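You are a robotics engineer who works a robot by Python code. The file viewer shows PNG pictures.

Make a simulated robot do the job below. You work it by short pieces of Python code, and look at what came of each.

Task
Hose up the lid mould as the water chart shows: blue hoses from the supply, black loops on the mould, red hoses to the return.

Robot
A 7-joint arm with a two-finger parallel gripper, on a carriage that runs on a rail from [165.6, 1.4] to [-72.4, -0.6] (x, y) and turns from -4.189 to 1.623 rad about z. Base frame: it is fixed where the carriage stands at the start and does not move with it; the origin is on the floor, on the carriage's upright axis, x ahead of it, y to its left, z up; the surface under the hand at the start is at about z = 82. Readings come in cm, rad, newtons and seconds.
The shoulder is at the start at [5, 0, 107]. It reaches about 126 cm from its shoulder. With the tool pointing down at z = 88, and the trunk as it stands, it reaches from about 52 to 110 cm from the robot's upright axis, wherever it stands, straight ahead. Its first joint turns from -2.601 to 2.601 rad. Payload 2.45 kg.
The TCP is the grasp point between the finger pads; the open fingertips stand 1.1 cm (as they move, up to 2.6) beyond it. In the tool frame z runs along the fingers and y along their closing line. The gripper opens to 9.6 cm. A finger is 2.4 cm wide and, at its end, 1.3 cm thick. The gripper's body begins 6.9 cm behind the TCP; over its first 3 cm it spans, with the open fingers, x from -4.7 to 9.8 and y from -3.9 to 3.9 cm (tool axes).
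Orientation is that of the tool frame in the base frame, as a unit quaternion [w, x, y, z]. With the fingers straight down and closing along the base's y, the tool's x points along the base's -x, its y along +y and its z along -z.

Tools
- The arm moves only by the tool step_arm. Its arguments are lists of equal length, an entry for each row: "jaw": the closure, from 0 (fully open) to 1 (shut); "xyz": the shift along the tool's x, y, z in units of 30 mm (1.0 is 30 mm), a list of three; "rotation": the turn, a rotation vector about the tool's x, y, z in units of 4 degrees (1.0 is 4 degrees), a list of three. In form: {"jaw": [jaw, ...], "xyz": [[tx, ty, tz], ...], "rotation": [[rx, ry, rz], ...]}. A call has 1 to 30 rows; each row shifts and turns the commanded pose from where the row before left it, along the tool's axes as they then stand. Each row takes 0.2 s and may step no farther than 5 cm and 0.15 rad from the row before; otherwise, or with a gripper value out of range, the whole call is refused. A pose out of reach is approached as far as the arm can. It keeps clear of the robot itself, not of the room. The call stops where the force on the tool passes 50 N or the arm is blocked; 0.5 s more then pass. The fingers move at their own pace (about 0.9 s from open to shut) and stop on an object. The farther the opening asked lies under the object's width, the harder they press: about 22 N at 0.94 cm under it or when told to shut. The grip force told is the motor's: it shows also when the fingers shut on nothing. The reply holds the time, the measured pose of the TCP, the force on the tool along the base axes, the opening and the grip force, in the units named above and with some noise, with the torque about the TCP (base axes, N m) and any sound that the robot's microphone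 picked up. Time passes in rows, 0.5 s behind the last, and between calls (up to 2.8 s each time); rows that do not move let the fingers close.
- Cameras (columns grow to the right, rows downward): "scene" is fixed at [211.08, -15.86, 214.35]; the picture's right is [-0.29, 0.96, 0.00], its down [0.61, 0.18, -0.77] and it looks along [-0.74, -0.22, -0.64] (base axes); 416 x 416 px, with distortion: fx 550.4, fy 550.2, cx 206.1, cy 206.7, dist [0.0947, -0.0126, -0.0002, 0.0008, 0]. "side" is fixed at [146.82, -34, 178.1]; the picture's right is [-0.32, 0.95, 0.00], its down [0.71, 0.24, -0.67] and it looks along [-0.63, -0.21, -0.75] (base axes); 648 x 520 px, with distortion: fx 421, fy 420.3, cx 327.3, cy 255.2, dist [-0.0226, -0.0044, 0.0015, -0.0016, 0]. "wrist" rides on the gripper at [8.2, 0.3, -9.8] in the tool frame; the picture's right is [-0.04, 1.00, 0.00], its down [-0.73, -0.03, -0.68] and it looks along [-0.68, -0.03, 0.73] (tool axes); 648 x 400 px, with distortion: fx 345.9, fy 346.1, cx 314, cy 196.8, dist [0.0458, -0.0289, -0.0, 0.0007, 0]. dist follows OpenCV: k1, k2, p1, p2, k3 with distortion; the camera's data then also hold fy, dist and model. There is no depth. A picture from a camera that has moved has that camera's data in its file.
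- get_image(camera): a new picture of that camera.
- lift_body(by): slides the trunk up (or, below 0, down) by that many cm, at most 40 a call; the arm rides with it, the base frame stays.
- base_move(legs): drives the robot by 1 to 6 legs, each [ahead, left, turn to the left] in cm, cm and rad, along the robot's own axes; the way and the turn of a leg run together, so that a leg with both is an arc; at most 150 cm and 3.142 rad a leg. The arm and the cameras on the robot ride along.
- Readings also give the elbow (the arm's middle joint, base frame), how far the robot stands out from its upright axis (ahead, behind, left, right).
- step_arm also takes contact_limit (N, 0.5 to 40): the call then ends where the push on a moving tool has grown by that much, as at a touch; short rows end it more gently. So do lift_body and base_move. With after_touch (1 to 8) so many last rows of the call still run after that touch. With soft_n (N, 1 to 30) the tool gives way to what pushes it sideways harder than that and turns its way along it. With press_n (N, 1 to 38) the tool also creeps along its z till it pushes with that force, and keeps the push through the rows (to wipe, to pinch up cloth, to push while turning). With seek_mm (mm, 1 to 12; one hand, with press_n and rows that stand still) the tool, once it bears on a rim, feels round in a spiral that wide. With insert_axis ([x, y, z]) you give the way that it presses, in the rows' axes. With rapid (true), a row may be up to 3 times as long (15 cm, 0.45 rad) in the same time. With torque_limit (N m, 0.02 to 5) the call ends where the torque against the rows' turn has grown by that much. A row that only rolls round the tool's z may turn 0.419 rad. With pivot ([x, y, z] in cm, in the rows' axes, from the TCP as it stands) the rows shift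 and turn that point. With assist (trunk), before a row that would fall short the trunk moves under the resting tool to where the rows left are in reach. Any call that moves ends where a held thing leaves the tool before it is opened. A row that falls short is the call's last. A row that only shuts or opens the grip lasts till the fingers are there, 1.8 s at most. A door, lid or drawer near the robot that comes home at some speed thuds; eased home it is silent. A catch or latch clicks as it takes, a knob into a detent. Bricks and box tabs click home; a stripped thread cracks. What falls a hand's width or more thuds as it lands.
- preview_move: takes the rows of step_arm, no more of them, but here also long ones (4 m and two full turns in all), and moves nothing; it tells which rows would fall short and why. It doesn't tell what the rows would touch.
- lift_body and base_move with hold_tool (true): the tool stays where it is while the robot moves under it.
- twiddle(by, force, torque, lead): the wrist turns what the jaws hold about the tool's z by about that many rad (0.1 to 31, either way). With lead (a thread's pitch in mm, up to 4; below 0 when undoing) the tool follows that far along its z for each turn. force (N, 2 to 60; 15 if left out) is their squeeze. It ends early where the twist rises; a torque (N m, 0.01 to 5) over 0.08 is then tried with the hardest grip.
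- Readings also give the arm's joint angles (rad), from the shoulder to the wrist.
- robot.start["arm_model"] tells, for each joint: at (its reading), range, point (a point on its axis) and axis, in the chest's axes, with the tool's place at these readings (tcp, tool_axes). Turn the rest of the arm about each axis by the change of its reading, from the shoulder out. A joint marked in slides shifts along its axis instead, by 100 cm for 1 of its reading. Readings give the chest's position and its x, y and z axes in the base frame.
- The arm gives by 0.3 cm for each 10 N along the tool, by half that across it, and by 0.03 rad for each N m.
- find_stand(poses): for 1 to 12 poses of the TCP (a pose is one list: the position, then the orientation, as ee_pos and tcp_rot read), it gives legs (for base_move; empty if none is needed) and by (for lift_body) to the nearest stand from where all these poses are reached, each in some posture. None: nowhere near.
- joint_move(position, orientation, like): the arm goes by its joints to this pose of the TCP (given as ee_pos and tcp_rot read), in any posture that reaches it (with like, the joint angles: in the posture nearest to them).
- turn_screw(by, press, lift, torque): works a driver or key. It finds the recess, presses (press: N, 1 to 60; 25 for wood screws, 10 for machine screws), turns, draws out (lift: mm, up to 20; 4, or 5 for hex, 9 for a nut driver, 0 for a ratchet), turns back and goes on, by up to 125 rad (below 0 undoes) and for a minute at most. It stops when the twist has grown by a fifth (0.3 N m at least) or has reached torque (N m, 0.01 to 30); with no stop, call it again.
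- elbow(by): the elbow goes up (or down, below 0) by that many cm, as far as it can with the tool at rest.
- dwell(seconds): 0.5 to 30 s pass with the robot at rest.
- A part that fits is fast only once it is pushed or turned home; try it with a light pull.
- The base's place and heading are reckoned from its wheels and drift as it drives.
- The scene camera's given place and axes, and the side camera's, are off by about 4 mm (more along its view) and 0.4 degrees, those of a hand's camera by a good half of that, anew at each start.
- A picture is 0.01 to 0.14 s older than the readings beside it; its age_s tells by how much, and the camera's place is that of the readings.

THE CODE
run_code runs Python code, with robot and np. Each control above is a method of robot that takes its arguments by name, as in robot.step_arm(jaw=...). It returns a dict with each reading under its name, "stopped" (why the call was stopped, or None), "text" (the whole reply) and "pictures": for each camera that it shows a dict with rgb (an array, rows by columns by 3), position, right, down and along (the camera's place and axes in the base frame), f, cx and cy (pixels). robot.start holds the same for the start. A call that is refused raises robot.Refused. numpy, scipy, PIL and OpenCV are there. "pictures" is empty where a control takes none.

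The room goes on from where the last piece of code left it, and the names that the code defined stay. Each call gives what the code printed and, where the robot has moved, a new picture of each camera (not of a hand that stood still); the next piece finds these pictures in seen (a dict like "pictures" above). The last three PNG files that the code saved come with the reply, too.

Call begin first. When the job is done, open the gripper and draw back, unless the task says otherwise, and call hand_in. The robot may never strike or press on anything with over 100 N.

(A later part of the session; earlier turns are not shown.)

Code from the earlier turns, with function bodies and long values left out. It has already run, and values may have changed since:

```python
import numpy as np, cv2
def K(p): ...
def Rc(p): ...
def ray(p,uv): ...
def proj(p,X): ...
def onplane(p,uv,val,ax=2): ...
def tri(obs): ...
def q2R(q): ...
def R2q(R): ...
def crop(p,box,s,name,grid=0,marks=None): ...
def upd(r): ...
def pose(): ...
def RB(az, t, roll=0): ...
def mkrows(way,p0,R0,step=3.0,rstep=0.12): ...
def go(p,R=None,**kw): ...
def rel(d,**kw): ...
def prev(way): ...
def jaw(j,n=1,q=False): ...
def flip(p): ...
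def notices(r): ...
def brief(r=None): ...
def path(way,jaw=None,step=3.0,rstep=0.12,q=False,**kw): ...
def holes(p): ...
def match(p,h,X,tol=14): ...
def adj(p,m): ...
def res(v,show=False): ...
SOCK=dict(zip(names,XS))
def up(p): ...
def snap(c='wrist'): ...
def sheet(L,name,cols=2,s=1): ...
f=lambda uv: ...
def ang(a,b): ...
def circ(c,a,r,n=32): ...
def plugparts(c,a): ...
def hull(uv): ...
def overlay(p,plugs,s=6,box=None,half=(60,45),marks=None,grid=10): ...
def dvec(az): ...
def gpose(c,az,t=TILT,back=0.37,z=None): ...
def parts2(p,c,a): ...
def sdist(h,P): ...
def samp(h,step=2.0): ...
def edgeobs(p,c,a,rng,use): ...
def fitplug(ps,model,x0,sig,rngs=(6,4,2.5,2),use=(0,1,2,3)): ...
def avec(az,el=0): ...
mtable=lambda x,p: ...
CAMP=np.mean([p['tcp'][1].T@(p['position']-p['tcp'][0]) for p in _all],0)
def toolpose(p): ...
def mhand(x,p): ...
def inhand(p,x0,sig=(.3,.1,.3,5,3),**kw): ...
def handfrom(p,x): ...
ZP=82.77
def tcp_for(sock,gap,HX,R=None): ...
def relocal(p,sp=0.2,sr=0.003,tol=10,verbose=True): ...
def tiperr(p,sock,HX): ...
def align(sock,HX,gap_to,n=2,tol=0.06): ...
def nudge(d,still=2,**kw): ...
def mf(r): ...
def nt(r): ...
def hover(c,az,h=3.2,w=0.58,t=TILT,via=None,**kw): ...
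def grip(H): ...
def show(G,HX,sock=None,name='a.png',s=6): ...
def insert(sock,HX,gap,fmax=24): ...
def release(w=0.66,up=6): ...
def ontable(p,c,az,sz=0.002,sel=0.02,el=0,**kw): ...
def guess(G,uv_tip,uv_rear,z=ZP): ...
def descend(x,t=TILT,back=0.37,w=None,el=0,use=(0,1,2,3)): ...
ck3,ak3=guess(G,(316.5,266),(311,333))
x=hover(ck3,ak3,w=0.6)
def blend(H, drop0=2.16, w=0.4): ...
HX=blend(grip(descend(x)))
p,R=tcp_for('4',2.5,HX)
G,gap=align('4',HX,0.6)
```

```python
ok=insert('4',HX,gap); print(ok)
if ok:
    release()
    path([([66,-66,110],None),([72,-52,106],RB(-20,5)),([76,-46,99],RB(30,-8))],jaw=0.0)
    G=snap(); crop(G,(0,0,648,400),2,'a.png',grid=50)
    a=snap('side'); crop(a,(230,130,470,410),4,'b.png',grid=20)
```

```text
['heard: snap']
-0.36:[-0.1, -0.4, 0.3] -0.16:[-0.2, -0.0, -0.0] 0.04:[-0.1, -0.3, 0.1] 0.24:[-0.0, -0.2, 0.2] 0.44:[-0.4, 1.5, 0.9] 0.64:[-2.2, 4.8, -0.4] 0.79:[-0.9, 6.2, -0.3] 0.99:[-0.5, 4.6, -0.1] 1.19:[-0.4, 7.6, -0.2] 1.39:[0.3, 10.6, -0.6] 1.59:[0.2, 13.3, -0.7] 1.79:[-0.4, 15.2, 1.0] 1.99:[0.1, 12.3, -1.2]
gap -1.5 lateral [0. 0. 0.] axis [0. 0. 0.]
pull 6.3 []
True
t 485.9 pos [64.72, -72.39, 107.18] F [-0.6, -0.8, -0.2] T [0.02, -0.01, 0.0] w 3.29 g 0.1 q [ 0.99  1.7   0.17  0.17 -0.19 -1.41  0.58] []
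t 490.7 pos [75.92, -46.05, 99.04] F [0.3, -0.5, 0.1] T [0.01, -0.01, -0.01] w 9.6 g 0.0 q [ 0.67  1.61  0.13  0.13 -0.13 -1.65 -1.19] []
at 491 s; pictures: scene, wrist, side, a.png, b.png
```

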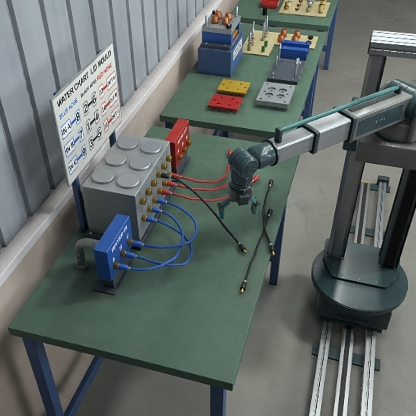

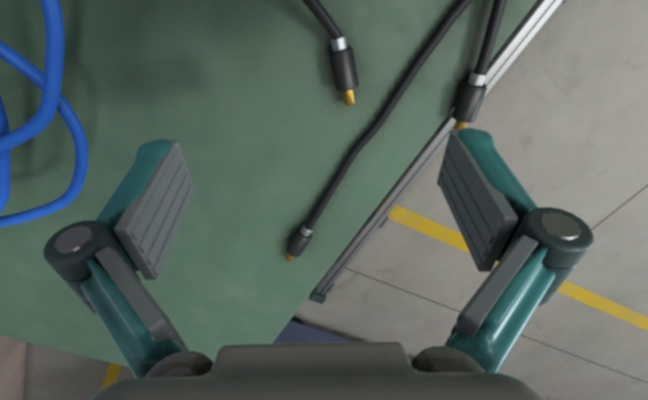

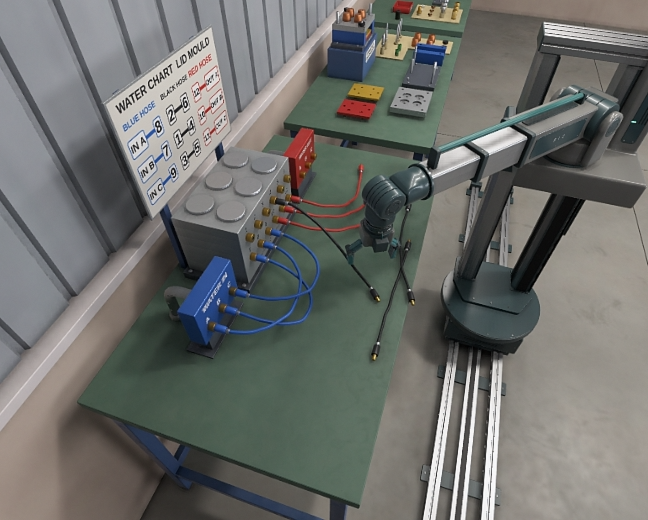

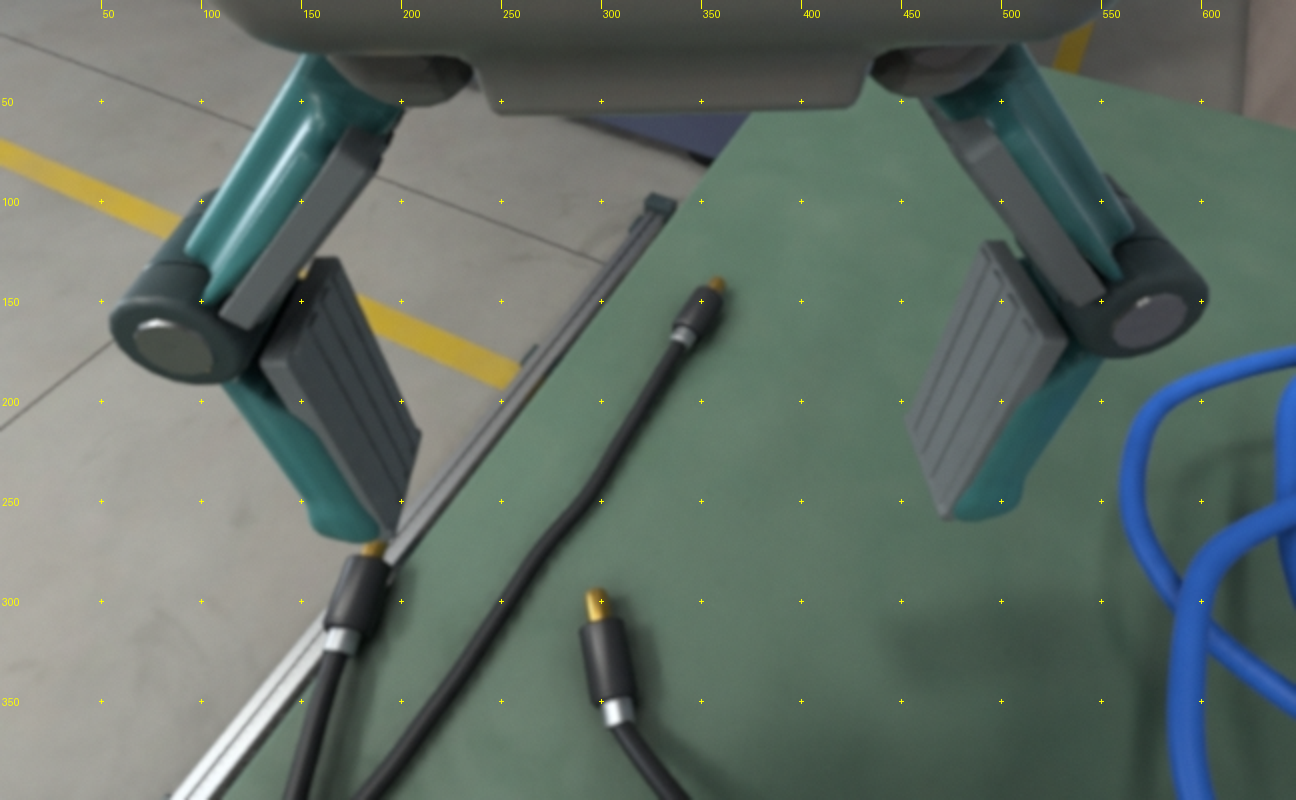

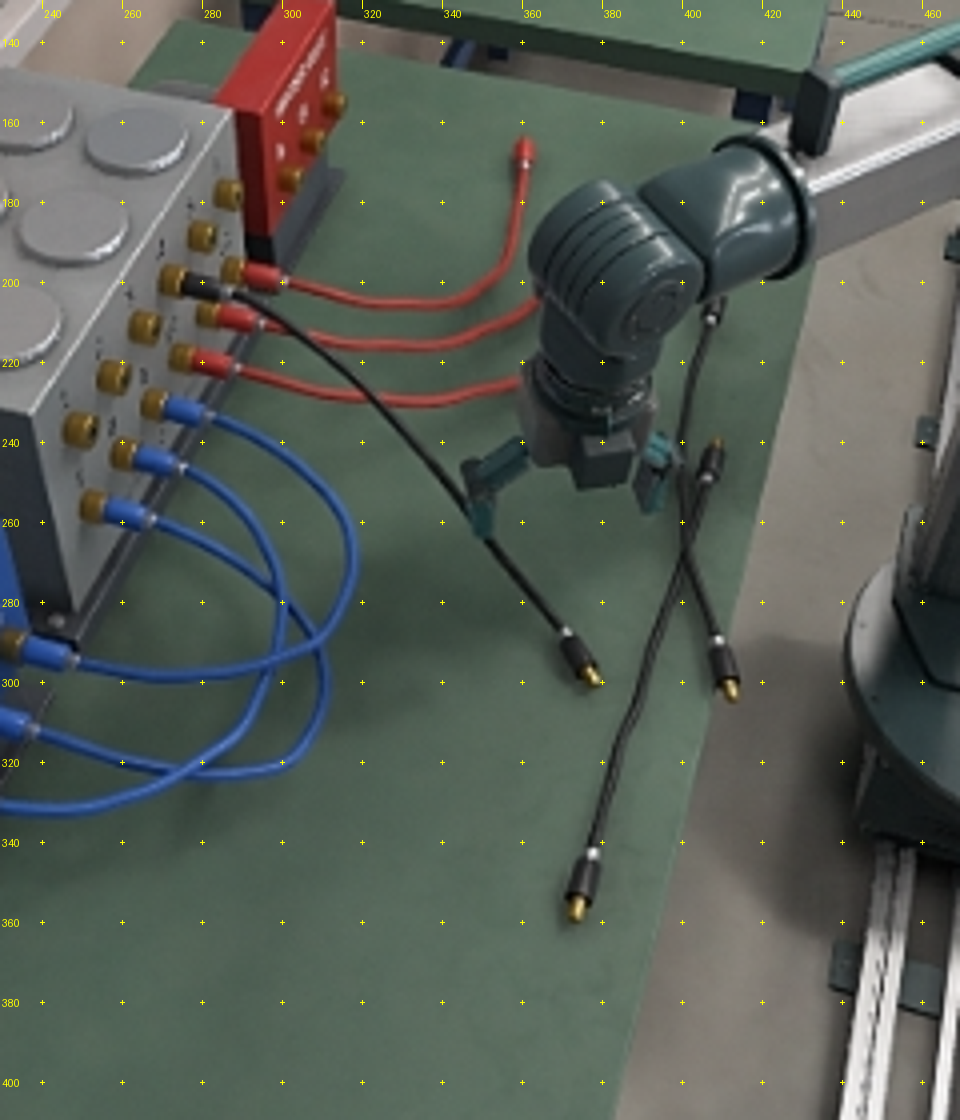

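```python
ck,ak=guess(G,(297,294),(310,362),z=83.1)
def multiview(c,az,G0=None,dazs=(-60,0),h=13,el=-8):
    L=[] if G0 is None else [G0]
    for da in dazs:
        R=RB(az+da,-3); p=np.array(c)-dvec(az+da)*2.0; p[2]=83+h
        go(p,R,q=True,jaw=0.0); upd(robot.dwell(seconds=0.5)); L.append(snap())
    x,e,O=fitplug(L,mtable,[*c,az,el],[1,1,1,15,15],rngs=(10,7,5,3,2.5))
    print('multi',x,'err',round(e,2),[len(o) for o in O])
    sheet([overlay(v,[mtable(x,0)],s=5,half=(60,55)) for v in L],'a.png',cols=len(L))
    return x,L
xk,L=multiview(ck,ak,G,dazs=(-80,-40))
```

```text
guess [ 75.23 -44.18  83.1 ] 41.7 len 5.0
multi [ 75.28 -44.15  82.91  41.1   -1.64] err 0.42 [108, 94, 106]
at 496 s; pictures: scene, wrist, side, a.png
```

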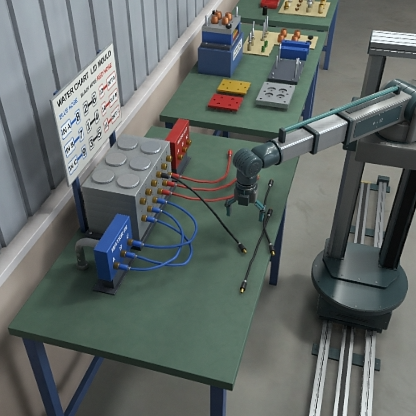

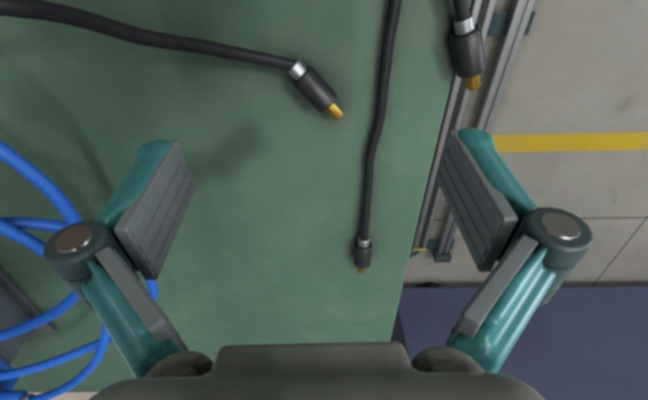

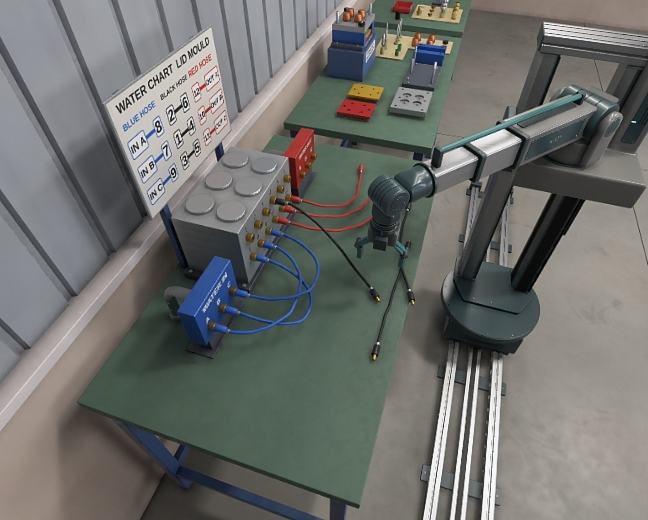

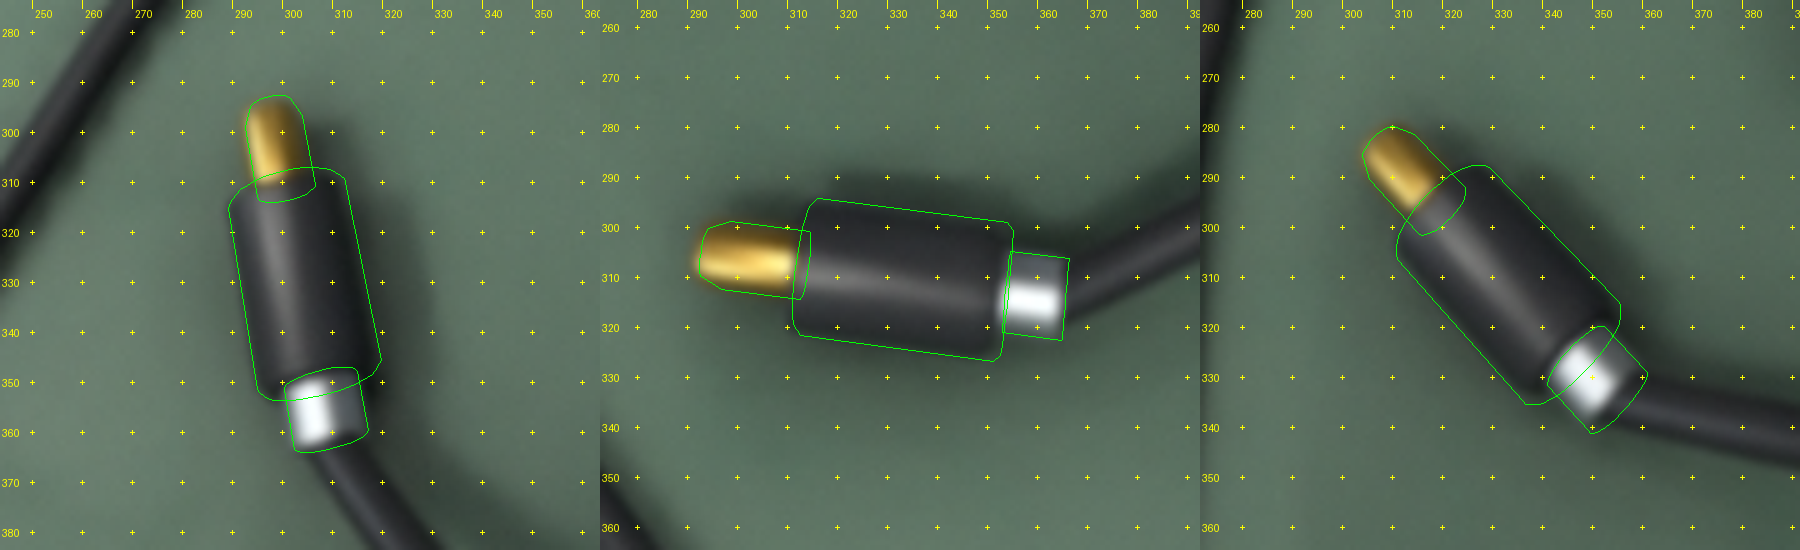

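```python
x=hover([75.2,-44.15,ZP],41,w=0.6)
```

```text
t 498.5 pos [74.33, -44.86, 88.13] F [0.3, -0.5, 1.6] T [-0.04, -0.02, -0.01] w 3.86 g 0.2 q [ 0.82  1.44  0.12  0.12  0.35 -1.43 -1.57] []
plug [ 75.24 -44.32  82.77  41.66  -0.  ] err 0.29 147
at 498 s; pictures: scene, wrist, side, a.png
```

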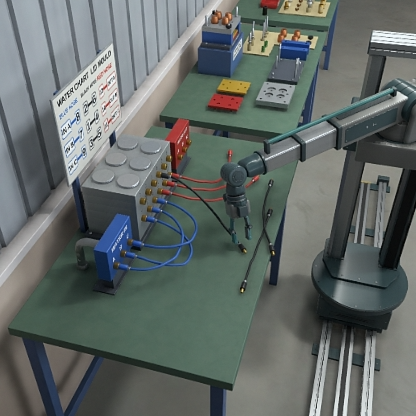

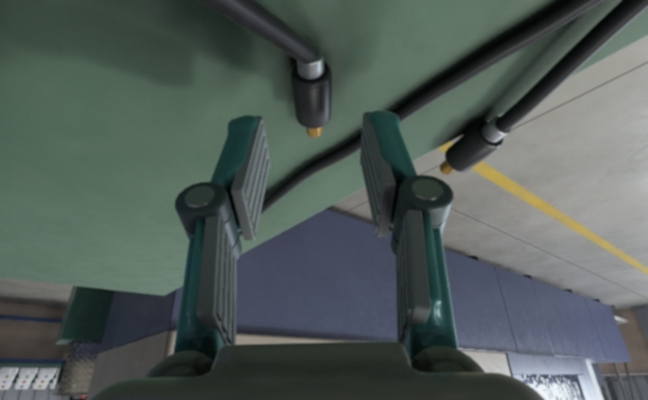

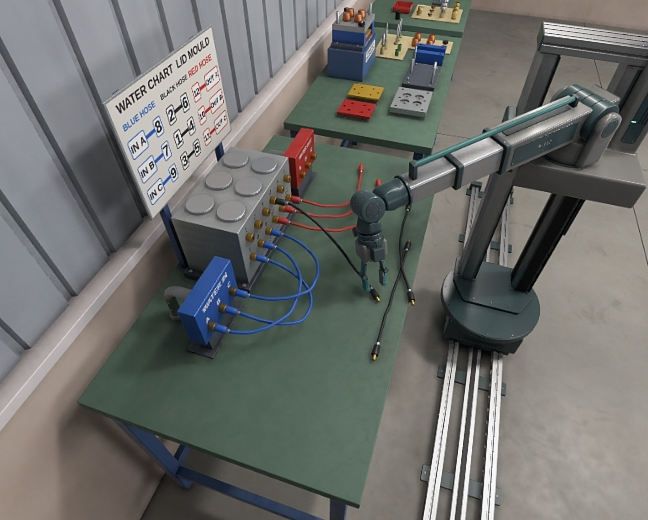

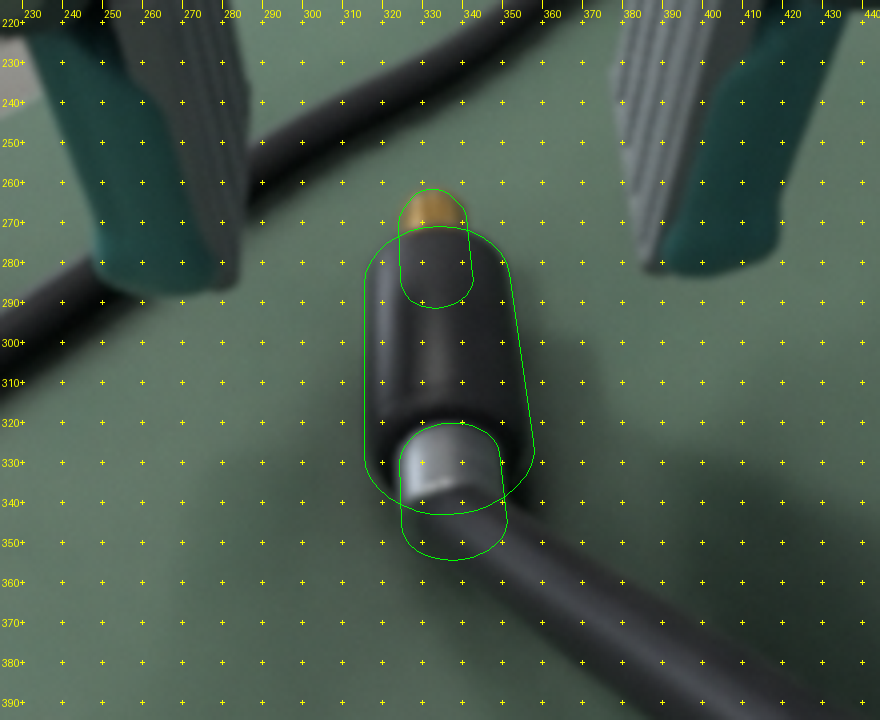

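```python
HX=blend(grip(descend(x,w=0.65))); print(HX)
rel([0.5,-0.5,7],step=1.5)
p,R=tcp_for('1',2.5,HX)
path([([79,-49,99],RB(20,20)),([83.5,-56,103],RB(-20,20)),([83.5,-64,103],RB(-60,20)),(p,R)],step=2,rstep=0.1)
G,gap=align('1',HX,0.6); show(G,HX,'1');
```

```text
t 501.0 pos [74.42, -44.81, 84.98] F [-0.8, 0.0, -0.5] T [-0.02, 0.0, 0.0] w 3.37 g 0.1 q [ 0.82  1.39  0.12  0.12  0.36 -1.4  -1.6 ] []
plug [ 75.19 -44.27  82.77  41.69   0.  ] err 0.38 132
H [-0.22 -0.01  2.41 20.42  0.06] drop 2.18 fwd 1.04 side -0.01
t 501.8 pos [74.42, -44.81, 84.98] F [0.7, 0.3, -0.3] T [0.0, 0.02, 0.0] w 1.79 g 22.0 q [ 0.82  1.39  0.12  0.12  0.36 -1.4  -1.6 ] ['mean force: [-0.13, -0.18, -0.06]']
[-0.2   0.11  2.39 20.42  0.  ]
t 503.3 pos [74.93, -45.29, 92.21] F [-0.9, 1.4, -1.0] T [0.01, -0.03, 0.02] w 1.79 g 22.1 q [ 0.82  1.5   0.12  0.12  0.36 -1.49 -1.57] []
t 508.9 pos [80.12, -70.38, 101.33] F [0.1, -0.3, 0.1] T [-0.01, 0.01, -0.02] w 1.79 g 21.6 q [ 0.83  1.62  0.2   0.2  -0.24 -1.35  0.77] []
holes [('1', np.float64(0.97)), ('3', np.float64(0.97))] shift [-0.01 -0.1   0.04] rot [-0.02  0.01 -0.03] res 0.03
gap 2.45 lateral [-0.04 -0.   -0.23] axis [-0. -0. -0.]
gap 0.7 lateral [0.09 0.   0.11] axis [0. 0. 0.]
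gap 0.48 lateral [-0.04 -0.   -0.04] axis [0. 0. 0.]
at 512 s; pictures: scene, wrist, side, b.png, a.png
```

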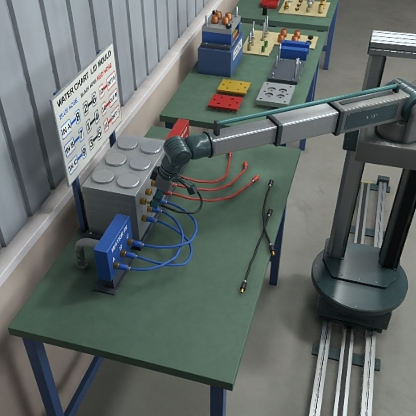

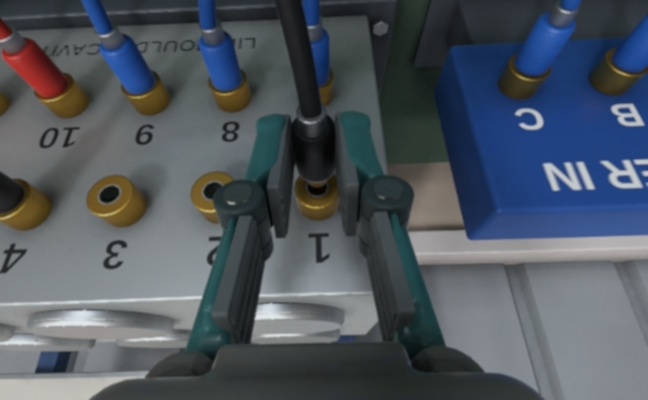

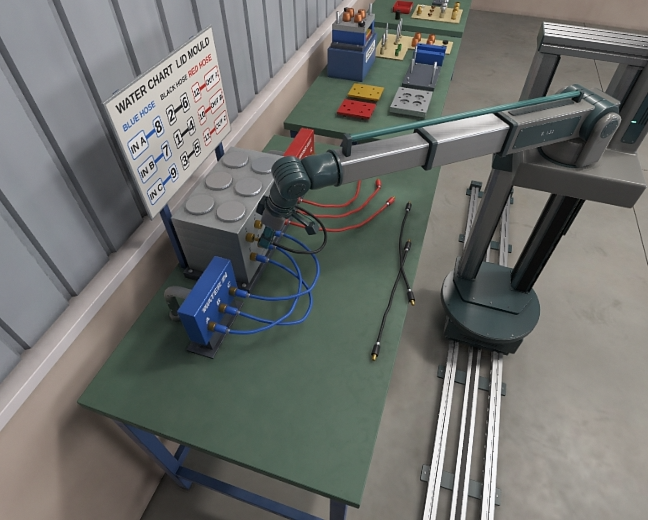

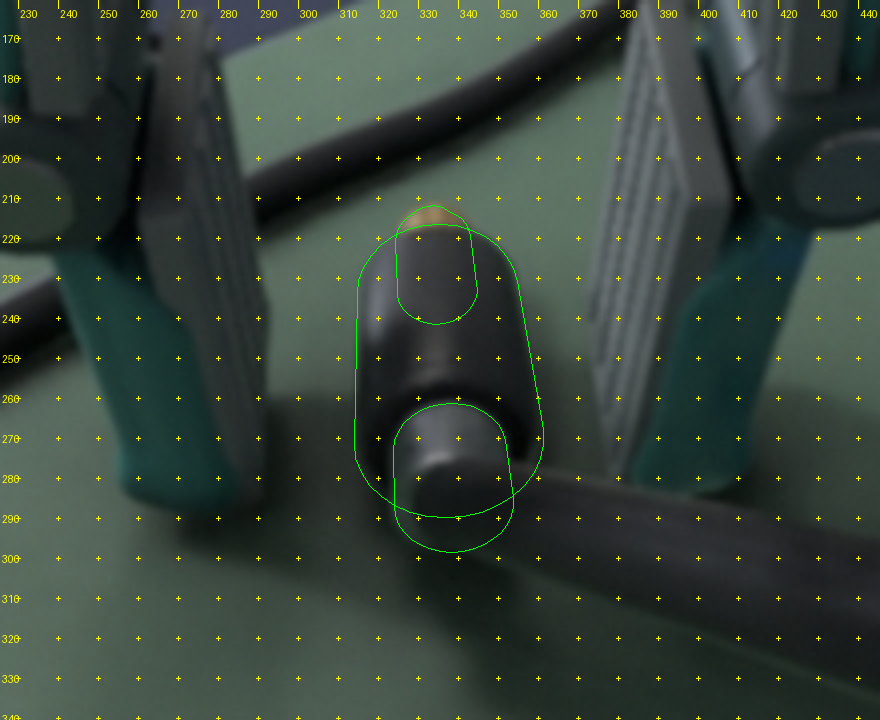

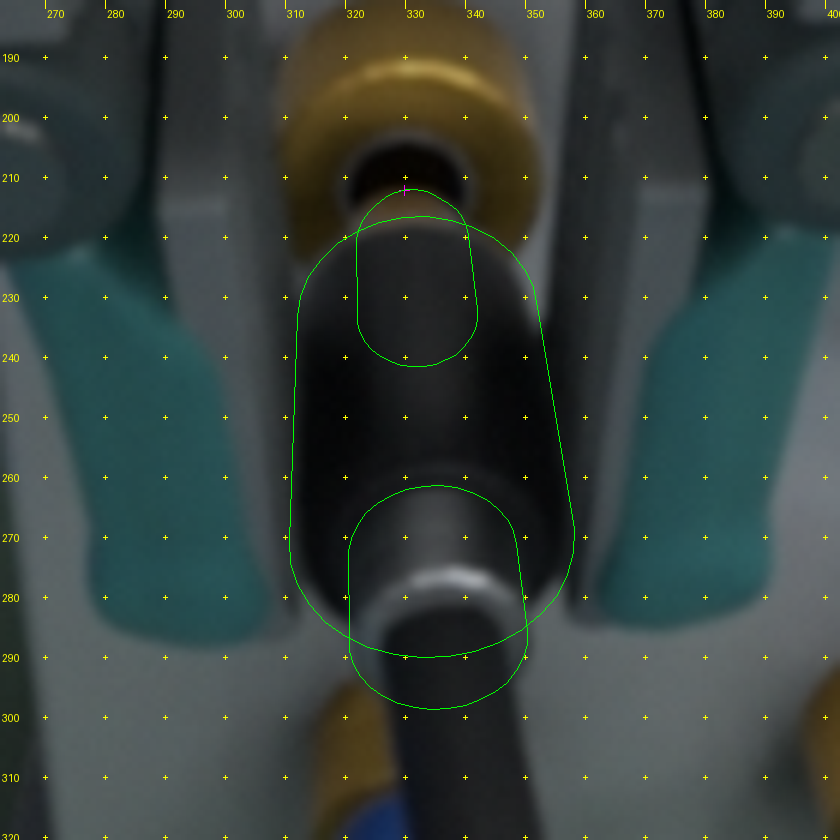

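```python
nudge([0.03,0,0.03])
ok=insert('1',HX,gap); print(ok)
if ok:
    release()
    path([([78,-66,111],None),([55,-52,108],RB(-130,10)),([39,-43,97],RB(180,5))],jaw=0.3)
    G=snap(); crop(G,(0,0,648,400),2,'a.png',grid=50)
```

```text
['heard: snap']
-0.28:[0.1, -0.5, 0.4] -0.08:[-0.1, -0.2, 0.3] 0.12:[-0.6, -0.4, 0.1] 0.32:[-0.4, 0.8, 0.9] 0.52:[0.3, 3.2, 0.3] 0.67:[-0.2, 4.6, 1.6] 0.82:[-0.0, 4.8, -0.0] 1.02:[-0.5, 6.5, -0.1] 1.22:[0.4, 8.1, -0.5] 1.42:[0.2, 10.8, -0.7] 1.62:[-1.4, 14.1, -0.9] 1.82:[0.0, 13.4, -1.1]
gap -1.26 lateral [0.03 0.   0.07] axis [0. 0. 0.]
pull 4.9 []
True
t 531.4 pos [80.05, -71.98, 107.2] F [-1.0, 0.2, -0.4] T [0.02, -0.01, 0.02] w 3.25 g 0.0 q [ 0.84  1.68  0.21  0.21 -0.24 -1.41  0.74] []
t 536.1 pos [39.0, -42.83, 97.23] F [-0.1, 0.5, -0.3] T [0.01, 0.01, -0.01] w 6.69 g 0.0 q [ 1.15  1.59  0.01  0.01 -0.08 -1.63  2.  ] []
at 536 s; pictures: scene, wrist, side, a.png
```

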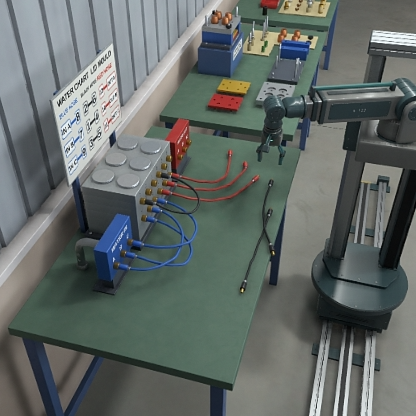

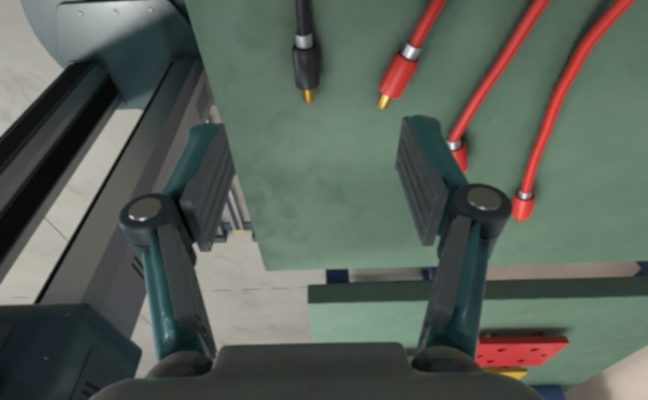

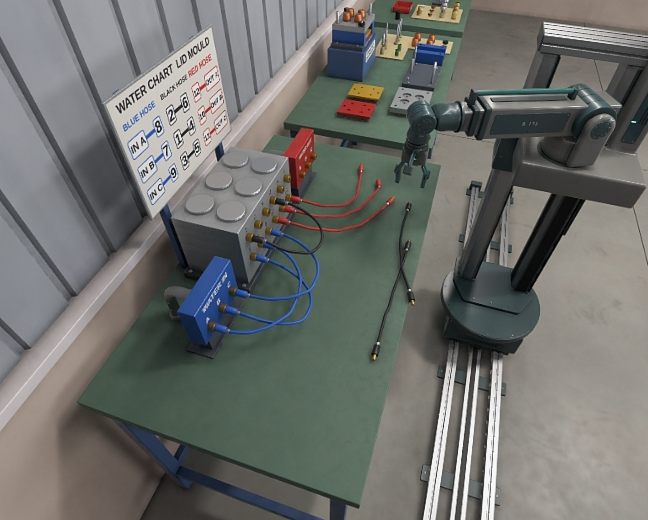

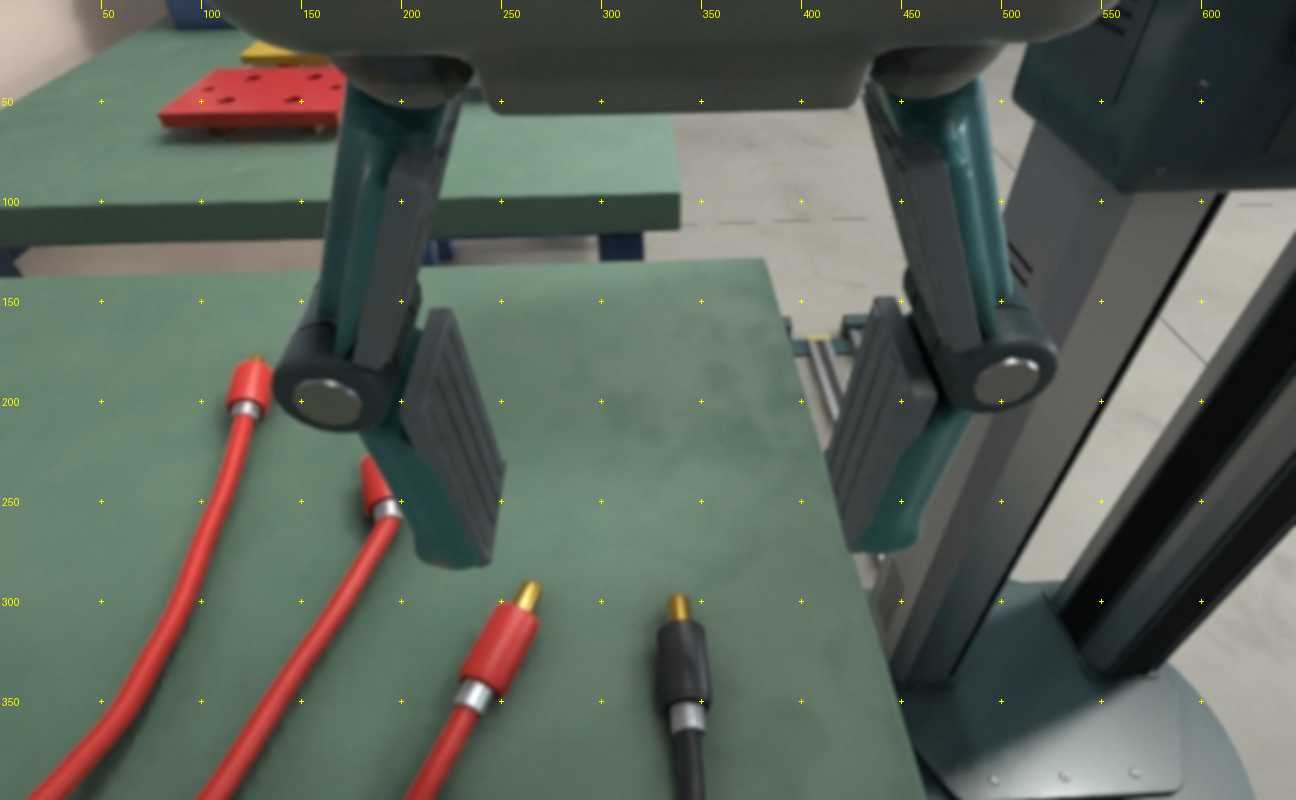

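```python
ck1,ak1=guess(G,(338,297),(343,366))
x=hover(ck1,ak1,w=0.6)
```

```text
guess [ 36.12 -42.54  82.77] -179.3 len 5.09
t 538.0 pos [37.32, -42.43, 88.44] F [0.0, 0.2, 0.0] T [-0.02, 0.0, 0.03] w 3.87 g 0.0 q [ 1.07  1.39  0.02  0.02 -0.31 -1.56  2.1 ] []
plug [  36.33  -42.25   82.77 -179.26   -0.  ] err 0.39 137
at 538 s; pictures: scene, wrist, side, a.png
```

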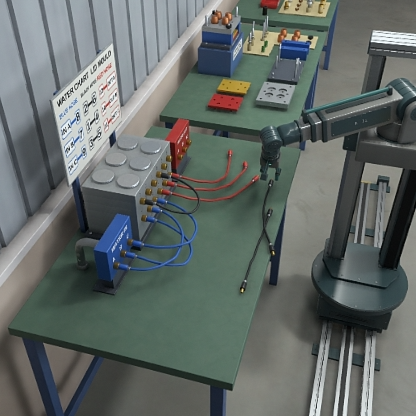

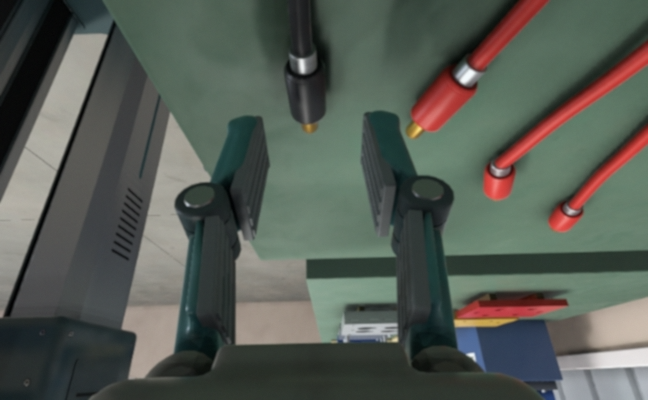

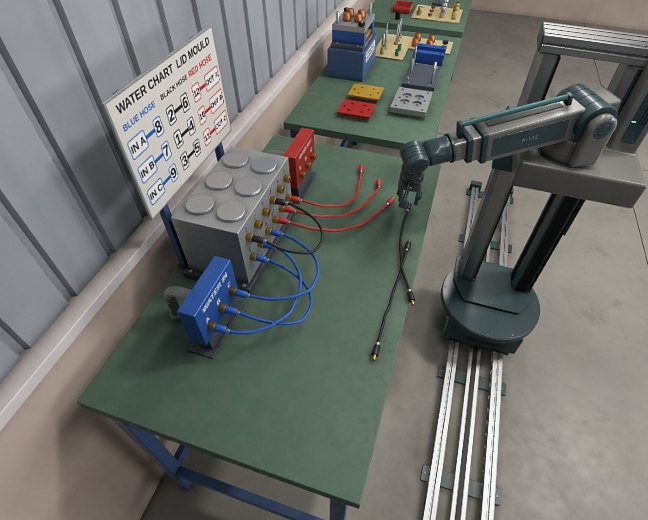

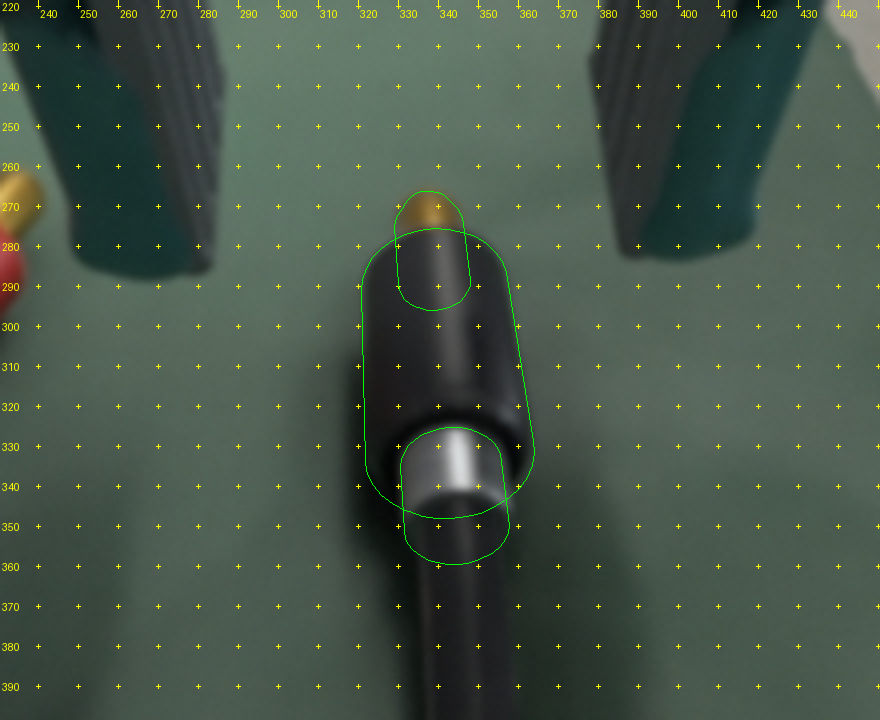

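```python
HX=blend(grip(descend(x))); print(HX)
rel([0,-1,6],step=1.5,q=True)
path([([37,-48,99],RB(185,20)),([39,-57,103],RB(200,20))],step=2,rstep=0.1)
```

```text
t 540.2 pos [37.33, -42.34, 84.96] F [0.2, 0.5, -0.6] T [0.0, -0.03, -0.01] w 3.87 g 0.1 q [ 1.07  1.32  0.02  0.02 -0.31 -1.49  2.11] []
plug [  36.14  -42.21   82.77 -179.5     0.01] err 0.36 134
H [-0.43 -0.07  2.56 20.18 -0.63] drop 2.25 fwd 1.29 side -0.06
plug [  36.25  -42.27   82.77 -179.49    0.  ] err 0.35 133
H [-0.27  0.03  2.31 20.   -0.68] drop 2.08 fwd 1.04 side 0.04
t 541.8 pos [37.21, -42.31, 84.82] F [0.1, 0.4, 0.6] T [-0.02, 0.05, 0.01] w 1.8 g 22.0 q [ 1.07  1.32  0.02  0.02 -0.31 -1.49  2.11] ['mean force: [-0.16, -0.04, 0.1]']
[-0.32  0.11  2.38 20.    0.  ]
t 546.1 pos [38.82, -56.93, 103.24] F [-0.5, 0.1, 0.2] T [-0.02, 0.03, 0.05] w 1.8 g 21.5 q [ 1.16  1.67  0.07  0.07 -0.35 -1.68  1.61] []
at 546 s; pictures: scene, wrist, side, b.png
```

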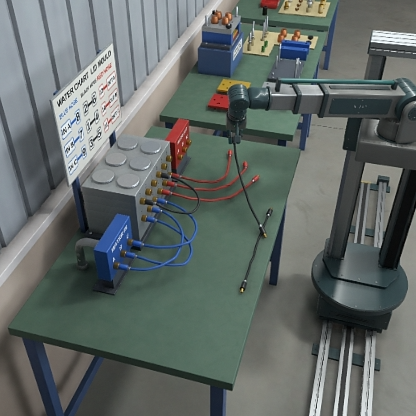

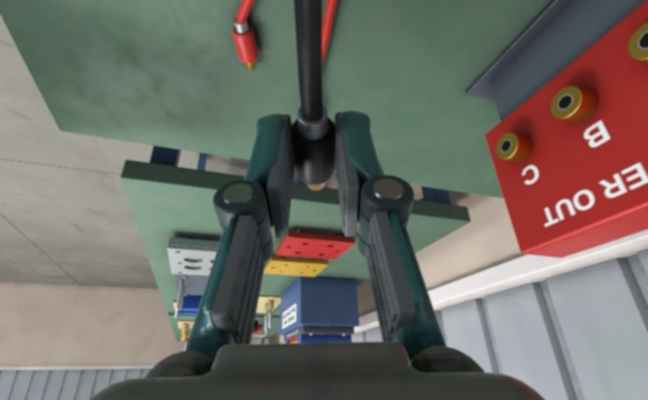

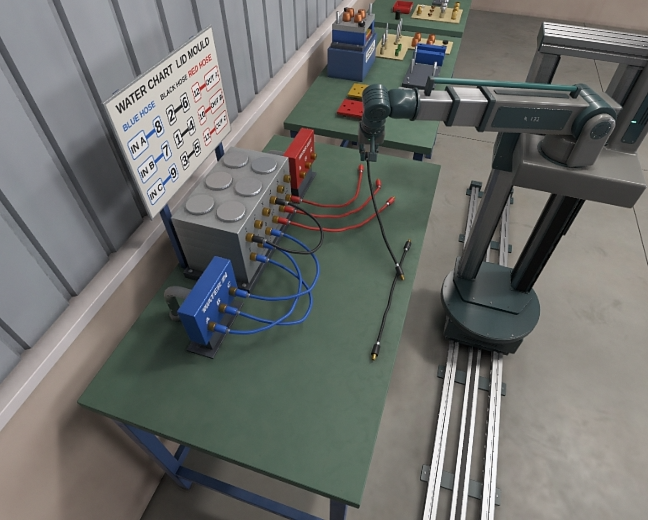

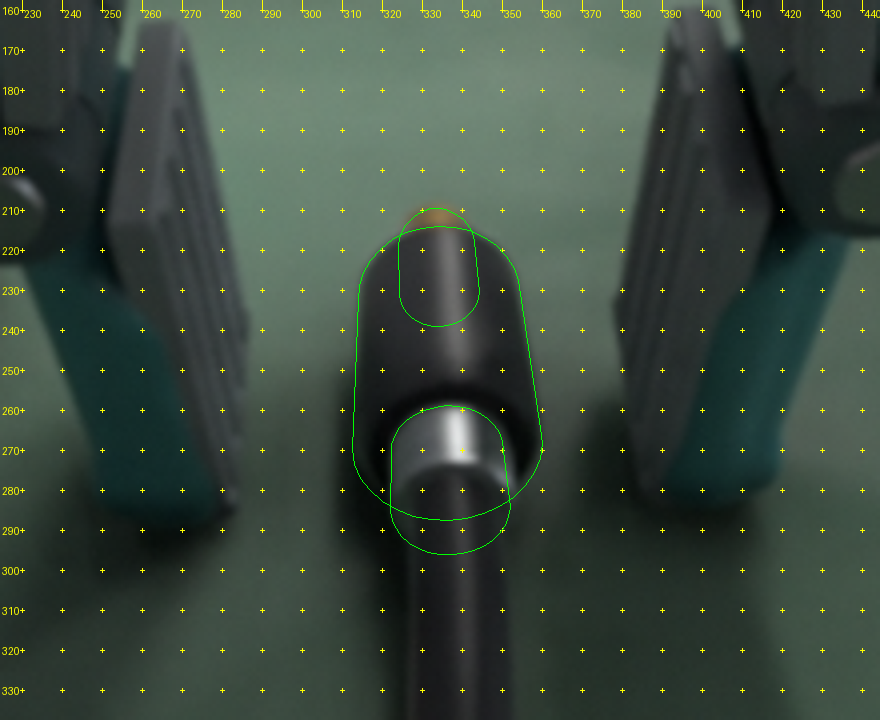

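```python
p,R=tcp_for('5',2.5,HX)
path([([41,-65,104],RB(205,20)),([48,-69,104],RB(228,20)),([55,-70.3,103],RB(255,20)),(p,R)],step=2,rstep=0.1)
G,gap=align('5',HX,0.6); show(G,HX,'5');
```

```text
t 550.3 pos [59.36, -70.59, 101.31] F [-0.5, 0.2, -0.7] T [-0.01, 0.02, 0.05] w 1.8 g 22.1 q [ 1.04  1.62  0.14  0.14 -0.17 -1.32  0.55] []
holes [('2', np.float64(0.93)), ('3', np.float64(0.96)), ('5', np.float64(0.94)), ('OA', np.float64(0.85))] shift [-0.01 -0.    0.07] rot [ 0.02 -0.09 -0.04] res 0.13
gap 2.38 lateral [-0.06 -0.   -0.21] axis [ 0.  0. -0.]
gap 0.59 lateral [ 0.11  0.   -0.08] axis [ 0.  0. -0.]
gap 0.67 lateral [-0.01 -0.    0.11] axis [ 0. -0. -0.]
at 553 s; pictures: scene, wrist, side, a.png
```

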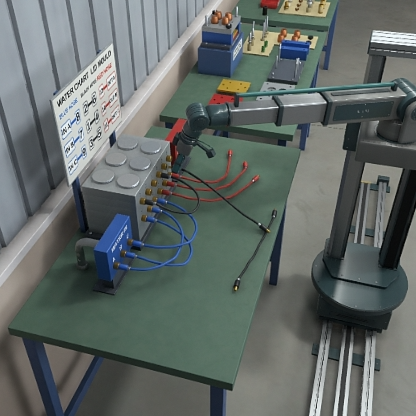

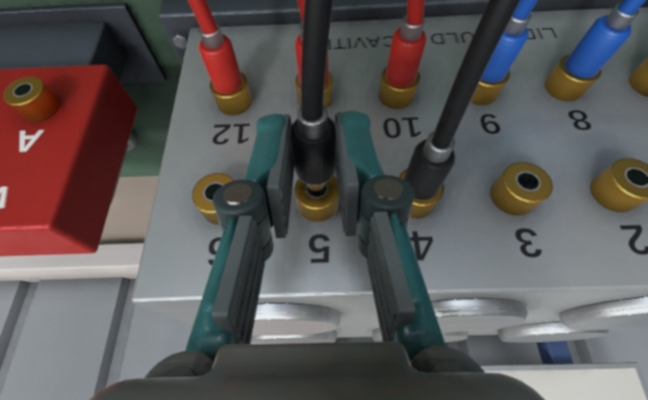

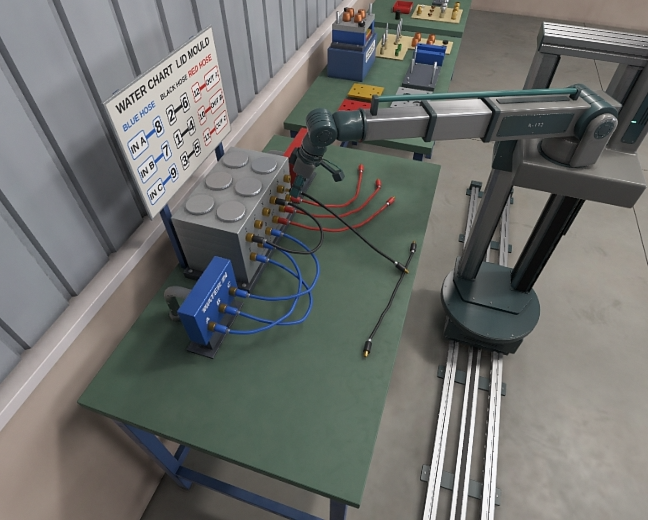

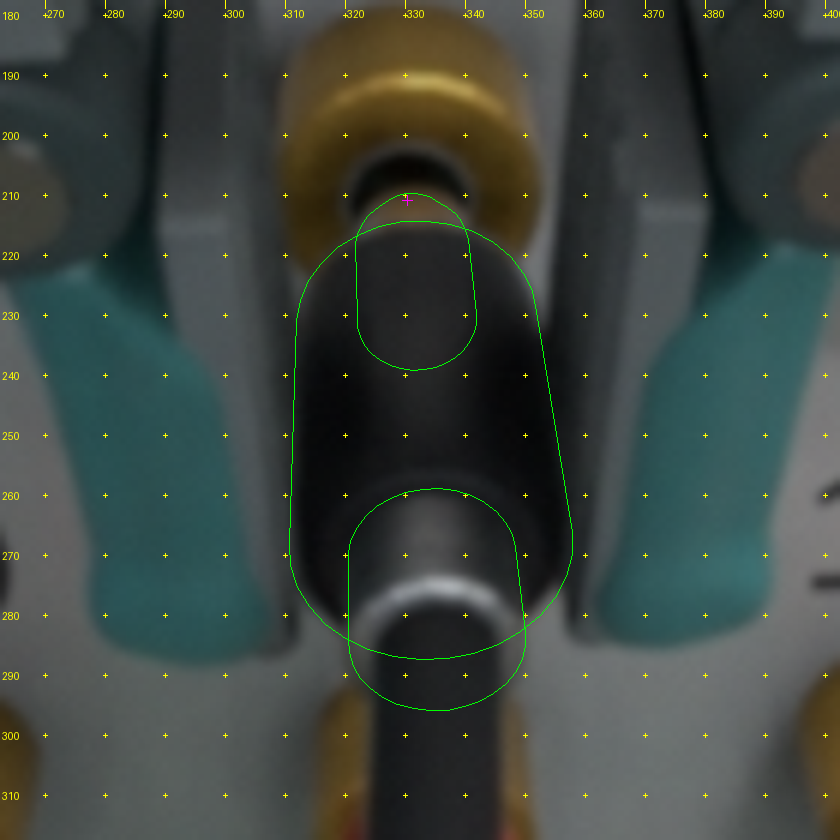

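```python
nudge([0,0,-0.08])
ok=insert('5',HX,gap); print(ok)
if ok:
    release()
    path([([60,-66,111],None),([62,-52,108],RB(-20,5)),([62,-43,99],RB(30,-5))],jaw=0.0)
    G=snap(); crop(G,(0,0,648,400),2,'a.png',grid=50)
```

```text
['heard: snap']
-0.47:[-0.1, 0.8, 0.1] -0.27:[0.5, 0.5, 0.1] -0.07:[-0.1, 0.5, -0.0] 0.13:[0.3, 0.8, 0.1] 0.33:[0.6, 1.1, -1.6] 0.48:[-0.6, 3.0, -1.2] 0.63:[0.3, 4.4, -0.9] 0.78:[0.8, 5.8, -1.2] 0.98:[-0.4, 5.6, -1.1] 1.18:[-0.2, 8.6, -0.7] 1.38:[-0.7, 11.2, -1.0] 1.58:[0.2, 13.0, -0.9] 1.78:[-0.1, 16.8, -1.2] 1.98:[-0.3, 16.9, 0.6] 2.18:[-0.4, 15.8, 1.1]
gap -1.51 lateral [-0.01 -0.   -0.1 ] axis [ 0. -0.  0.]
pull 6.0 []
True
t 576.8 pos [59.48, -72.28, 106.92] F [-0.5, 0.4, 0.0] T [0.04, 0.0, -0.03] w 3.28 g 0.0 q [ 1.05  1.7   0.15  0.15 -0.17 -1.39  0.52] []
t 581.6 pos [61.89, -42.96, 99.1] F [-0.1, 0.1, 0.0] T [-0.02, 0.0, 0.02] w 9.59 g 0.1 q [ 0.79  1.62  0.07  0.07 -0.09 -1.65 -1.31] []
at 582 s; pictures: scene, wrist, side, a.png
```

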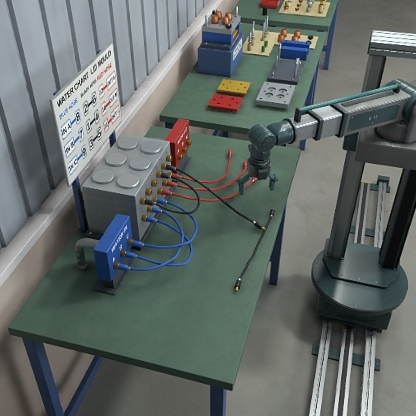

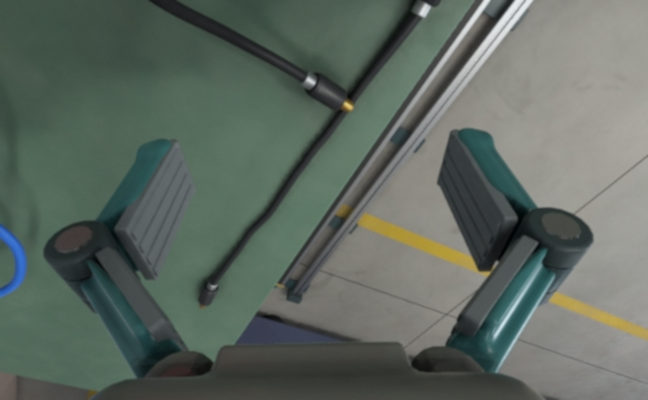

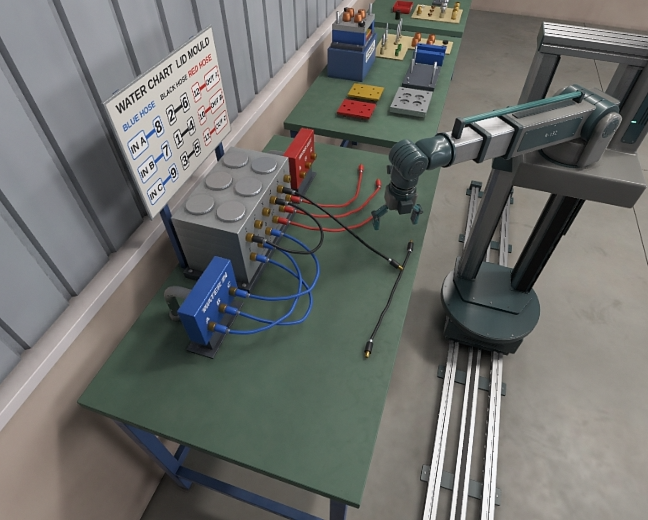

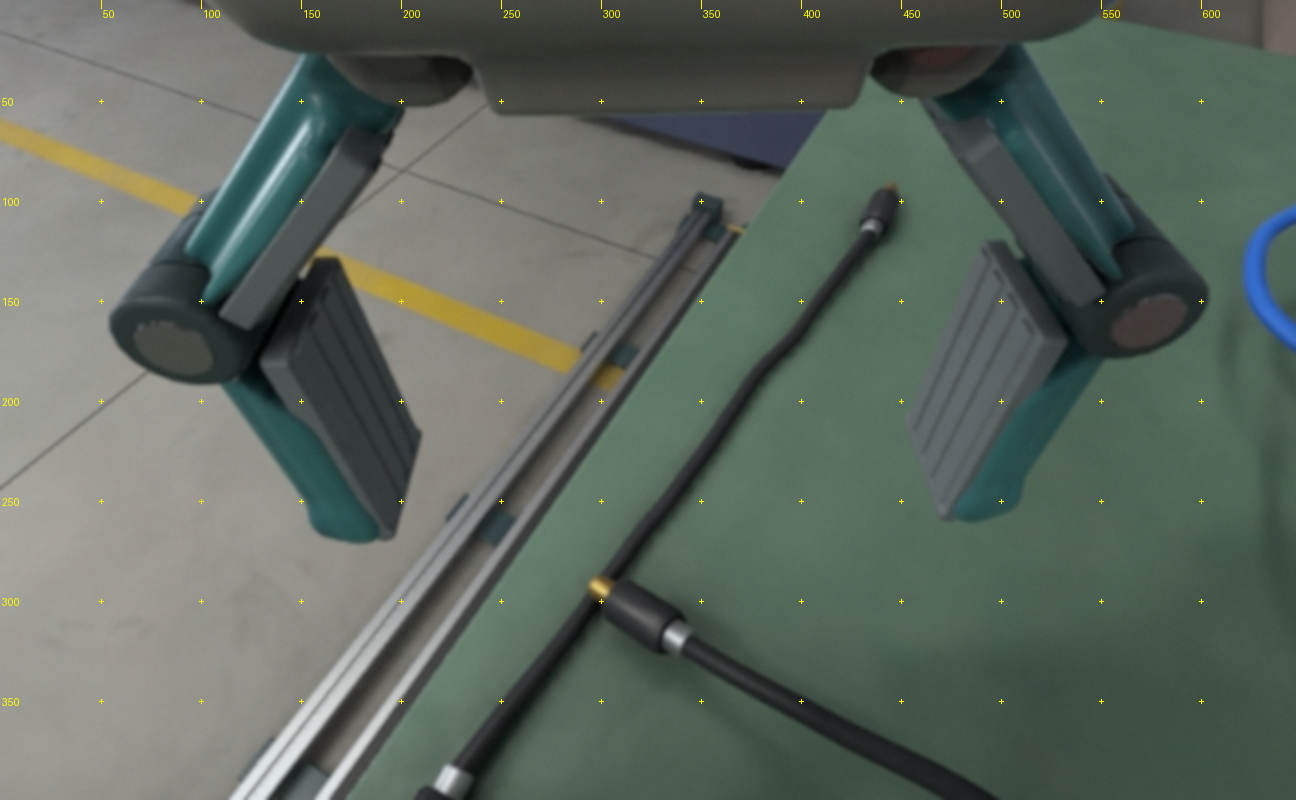

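```python
ck,ak=guess(G,(294,290),(344,322),z=83.8)
xk,L=multiview(ck,ak,G,dazs=(-100,-30),el=-12)
```

```text
guess [ 63.59 -41.14  83.8 ] 85.1 len 4.55
multi [ 63.67 -41.14  83.51  78.97 -17.63] err 0.31 [88, 99, 103]
at 587 s; pictures: scene, wrist, side, a.png
```

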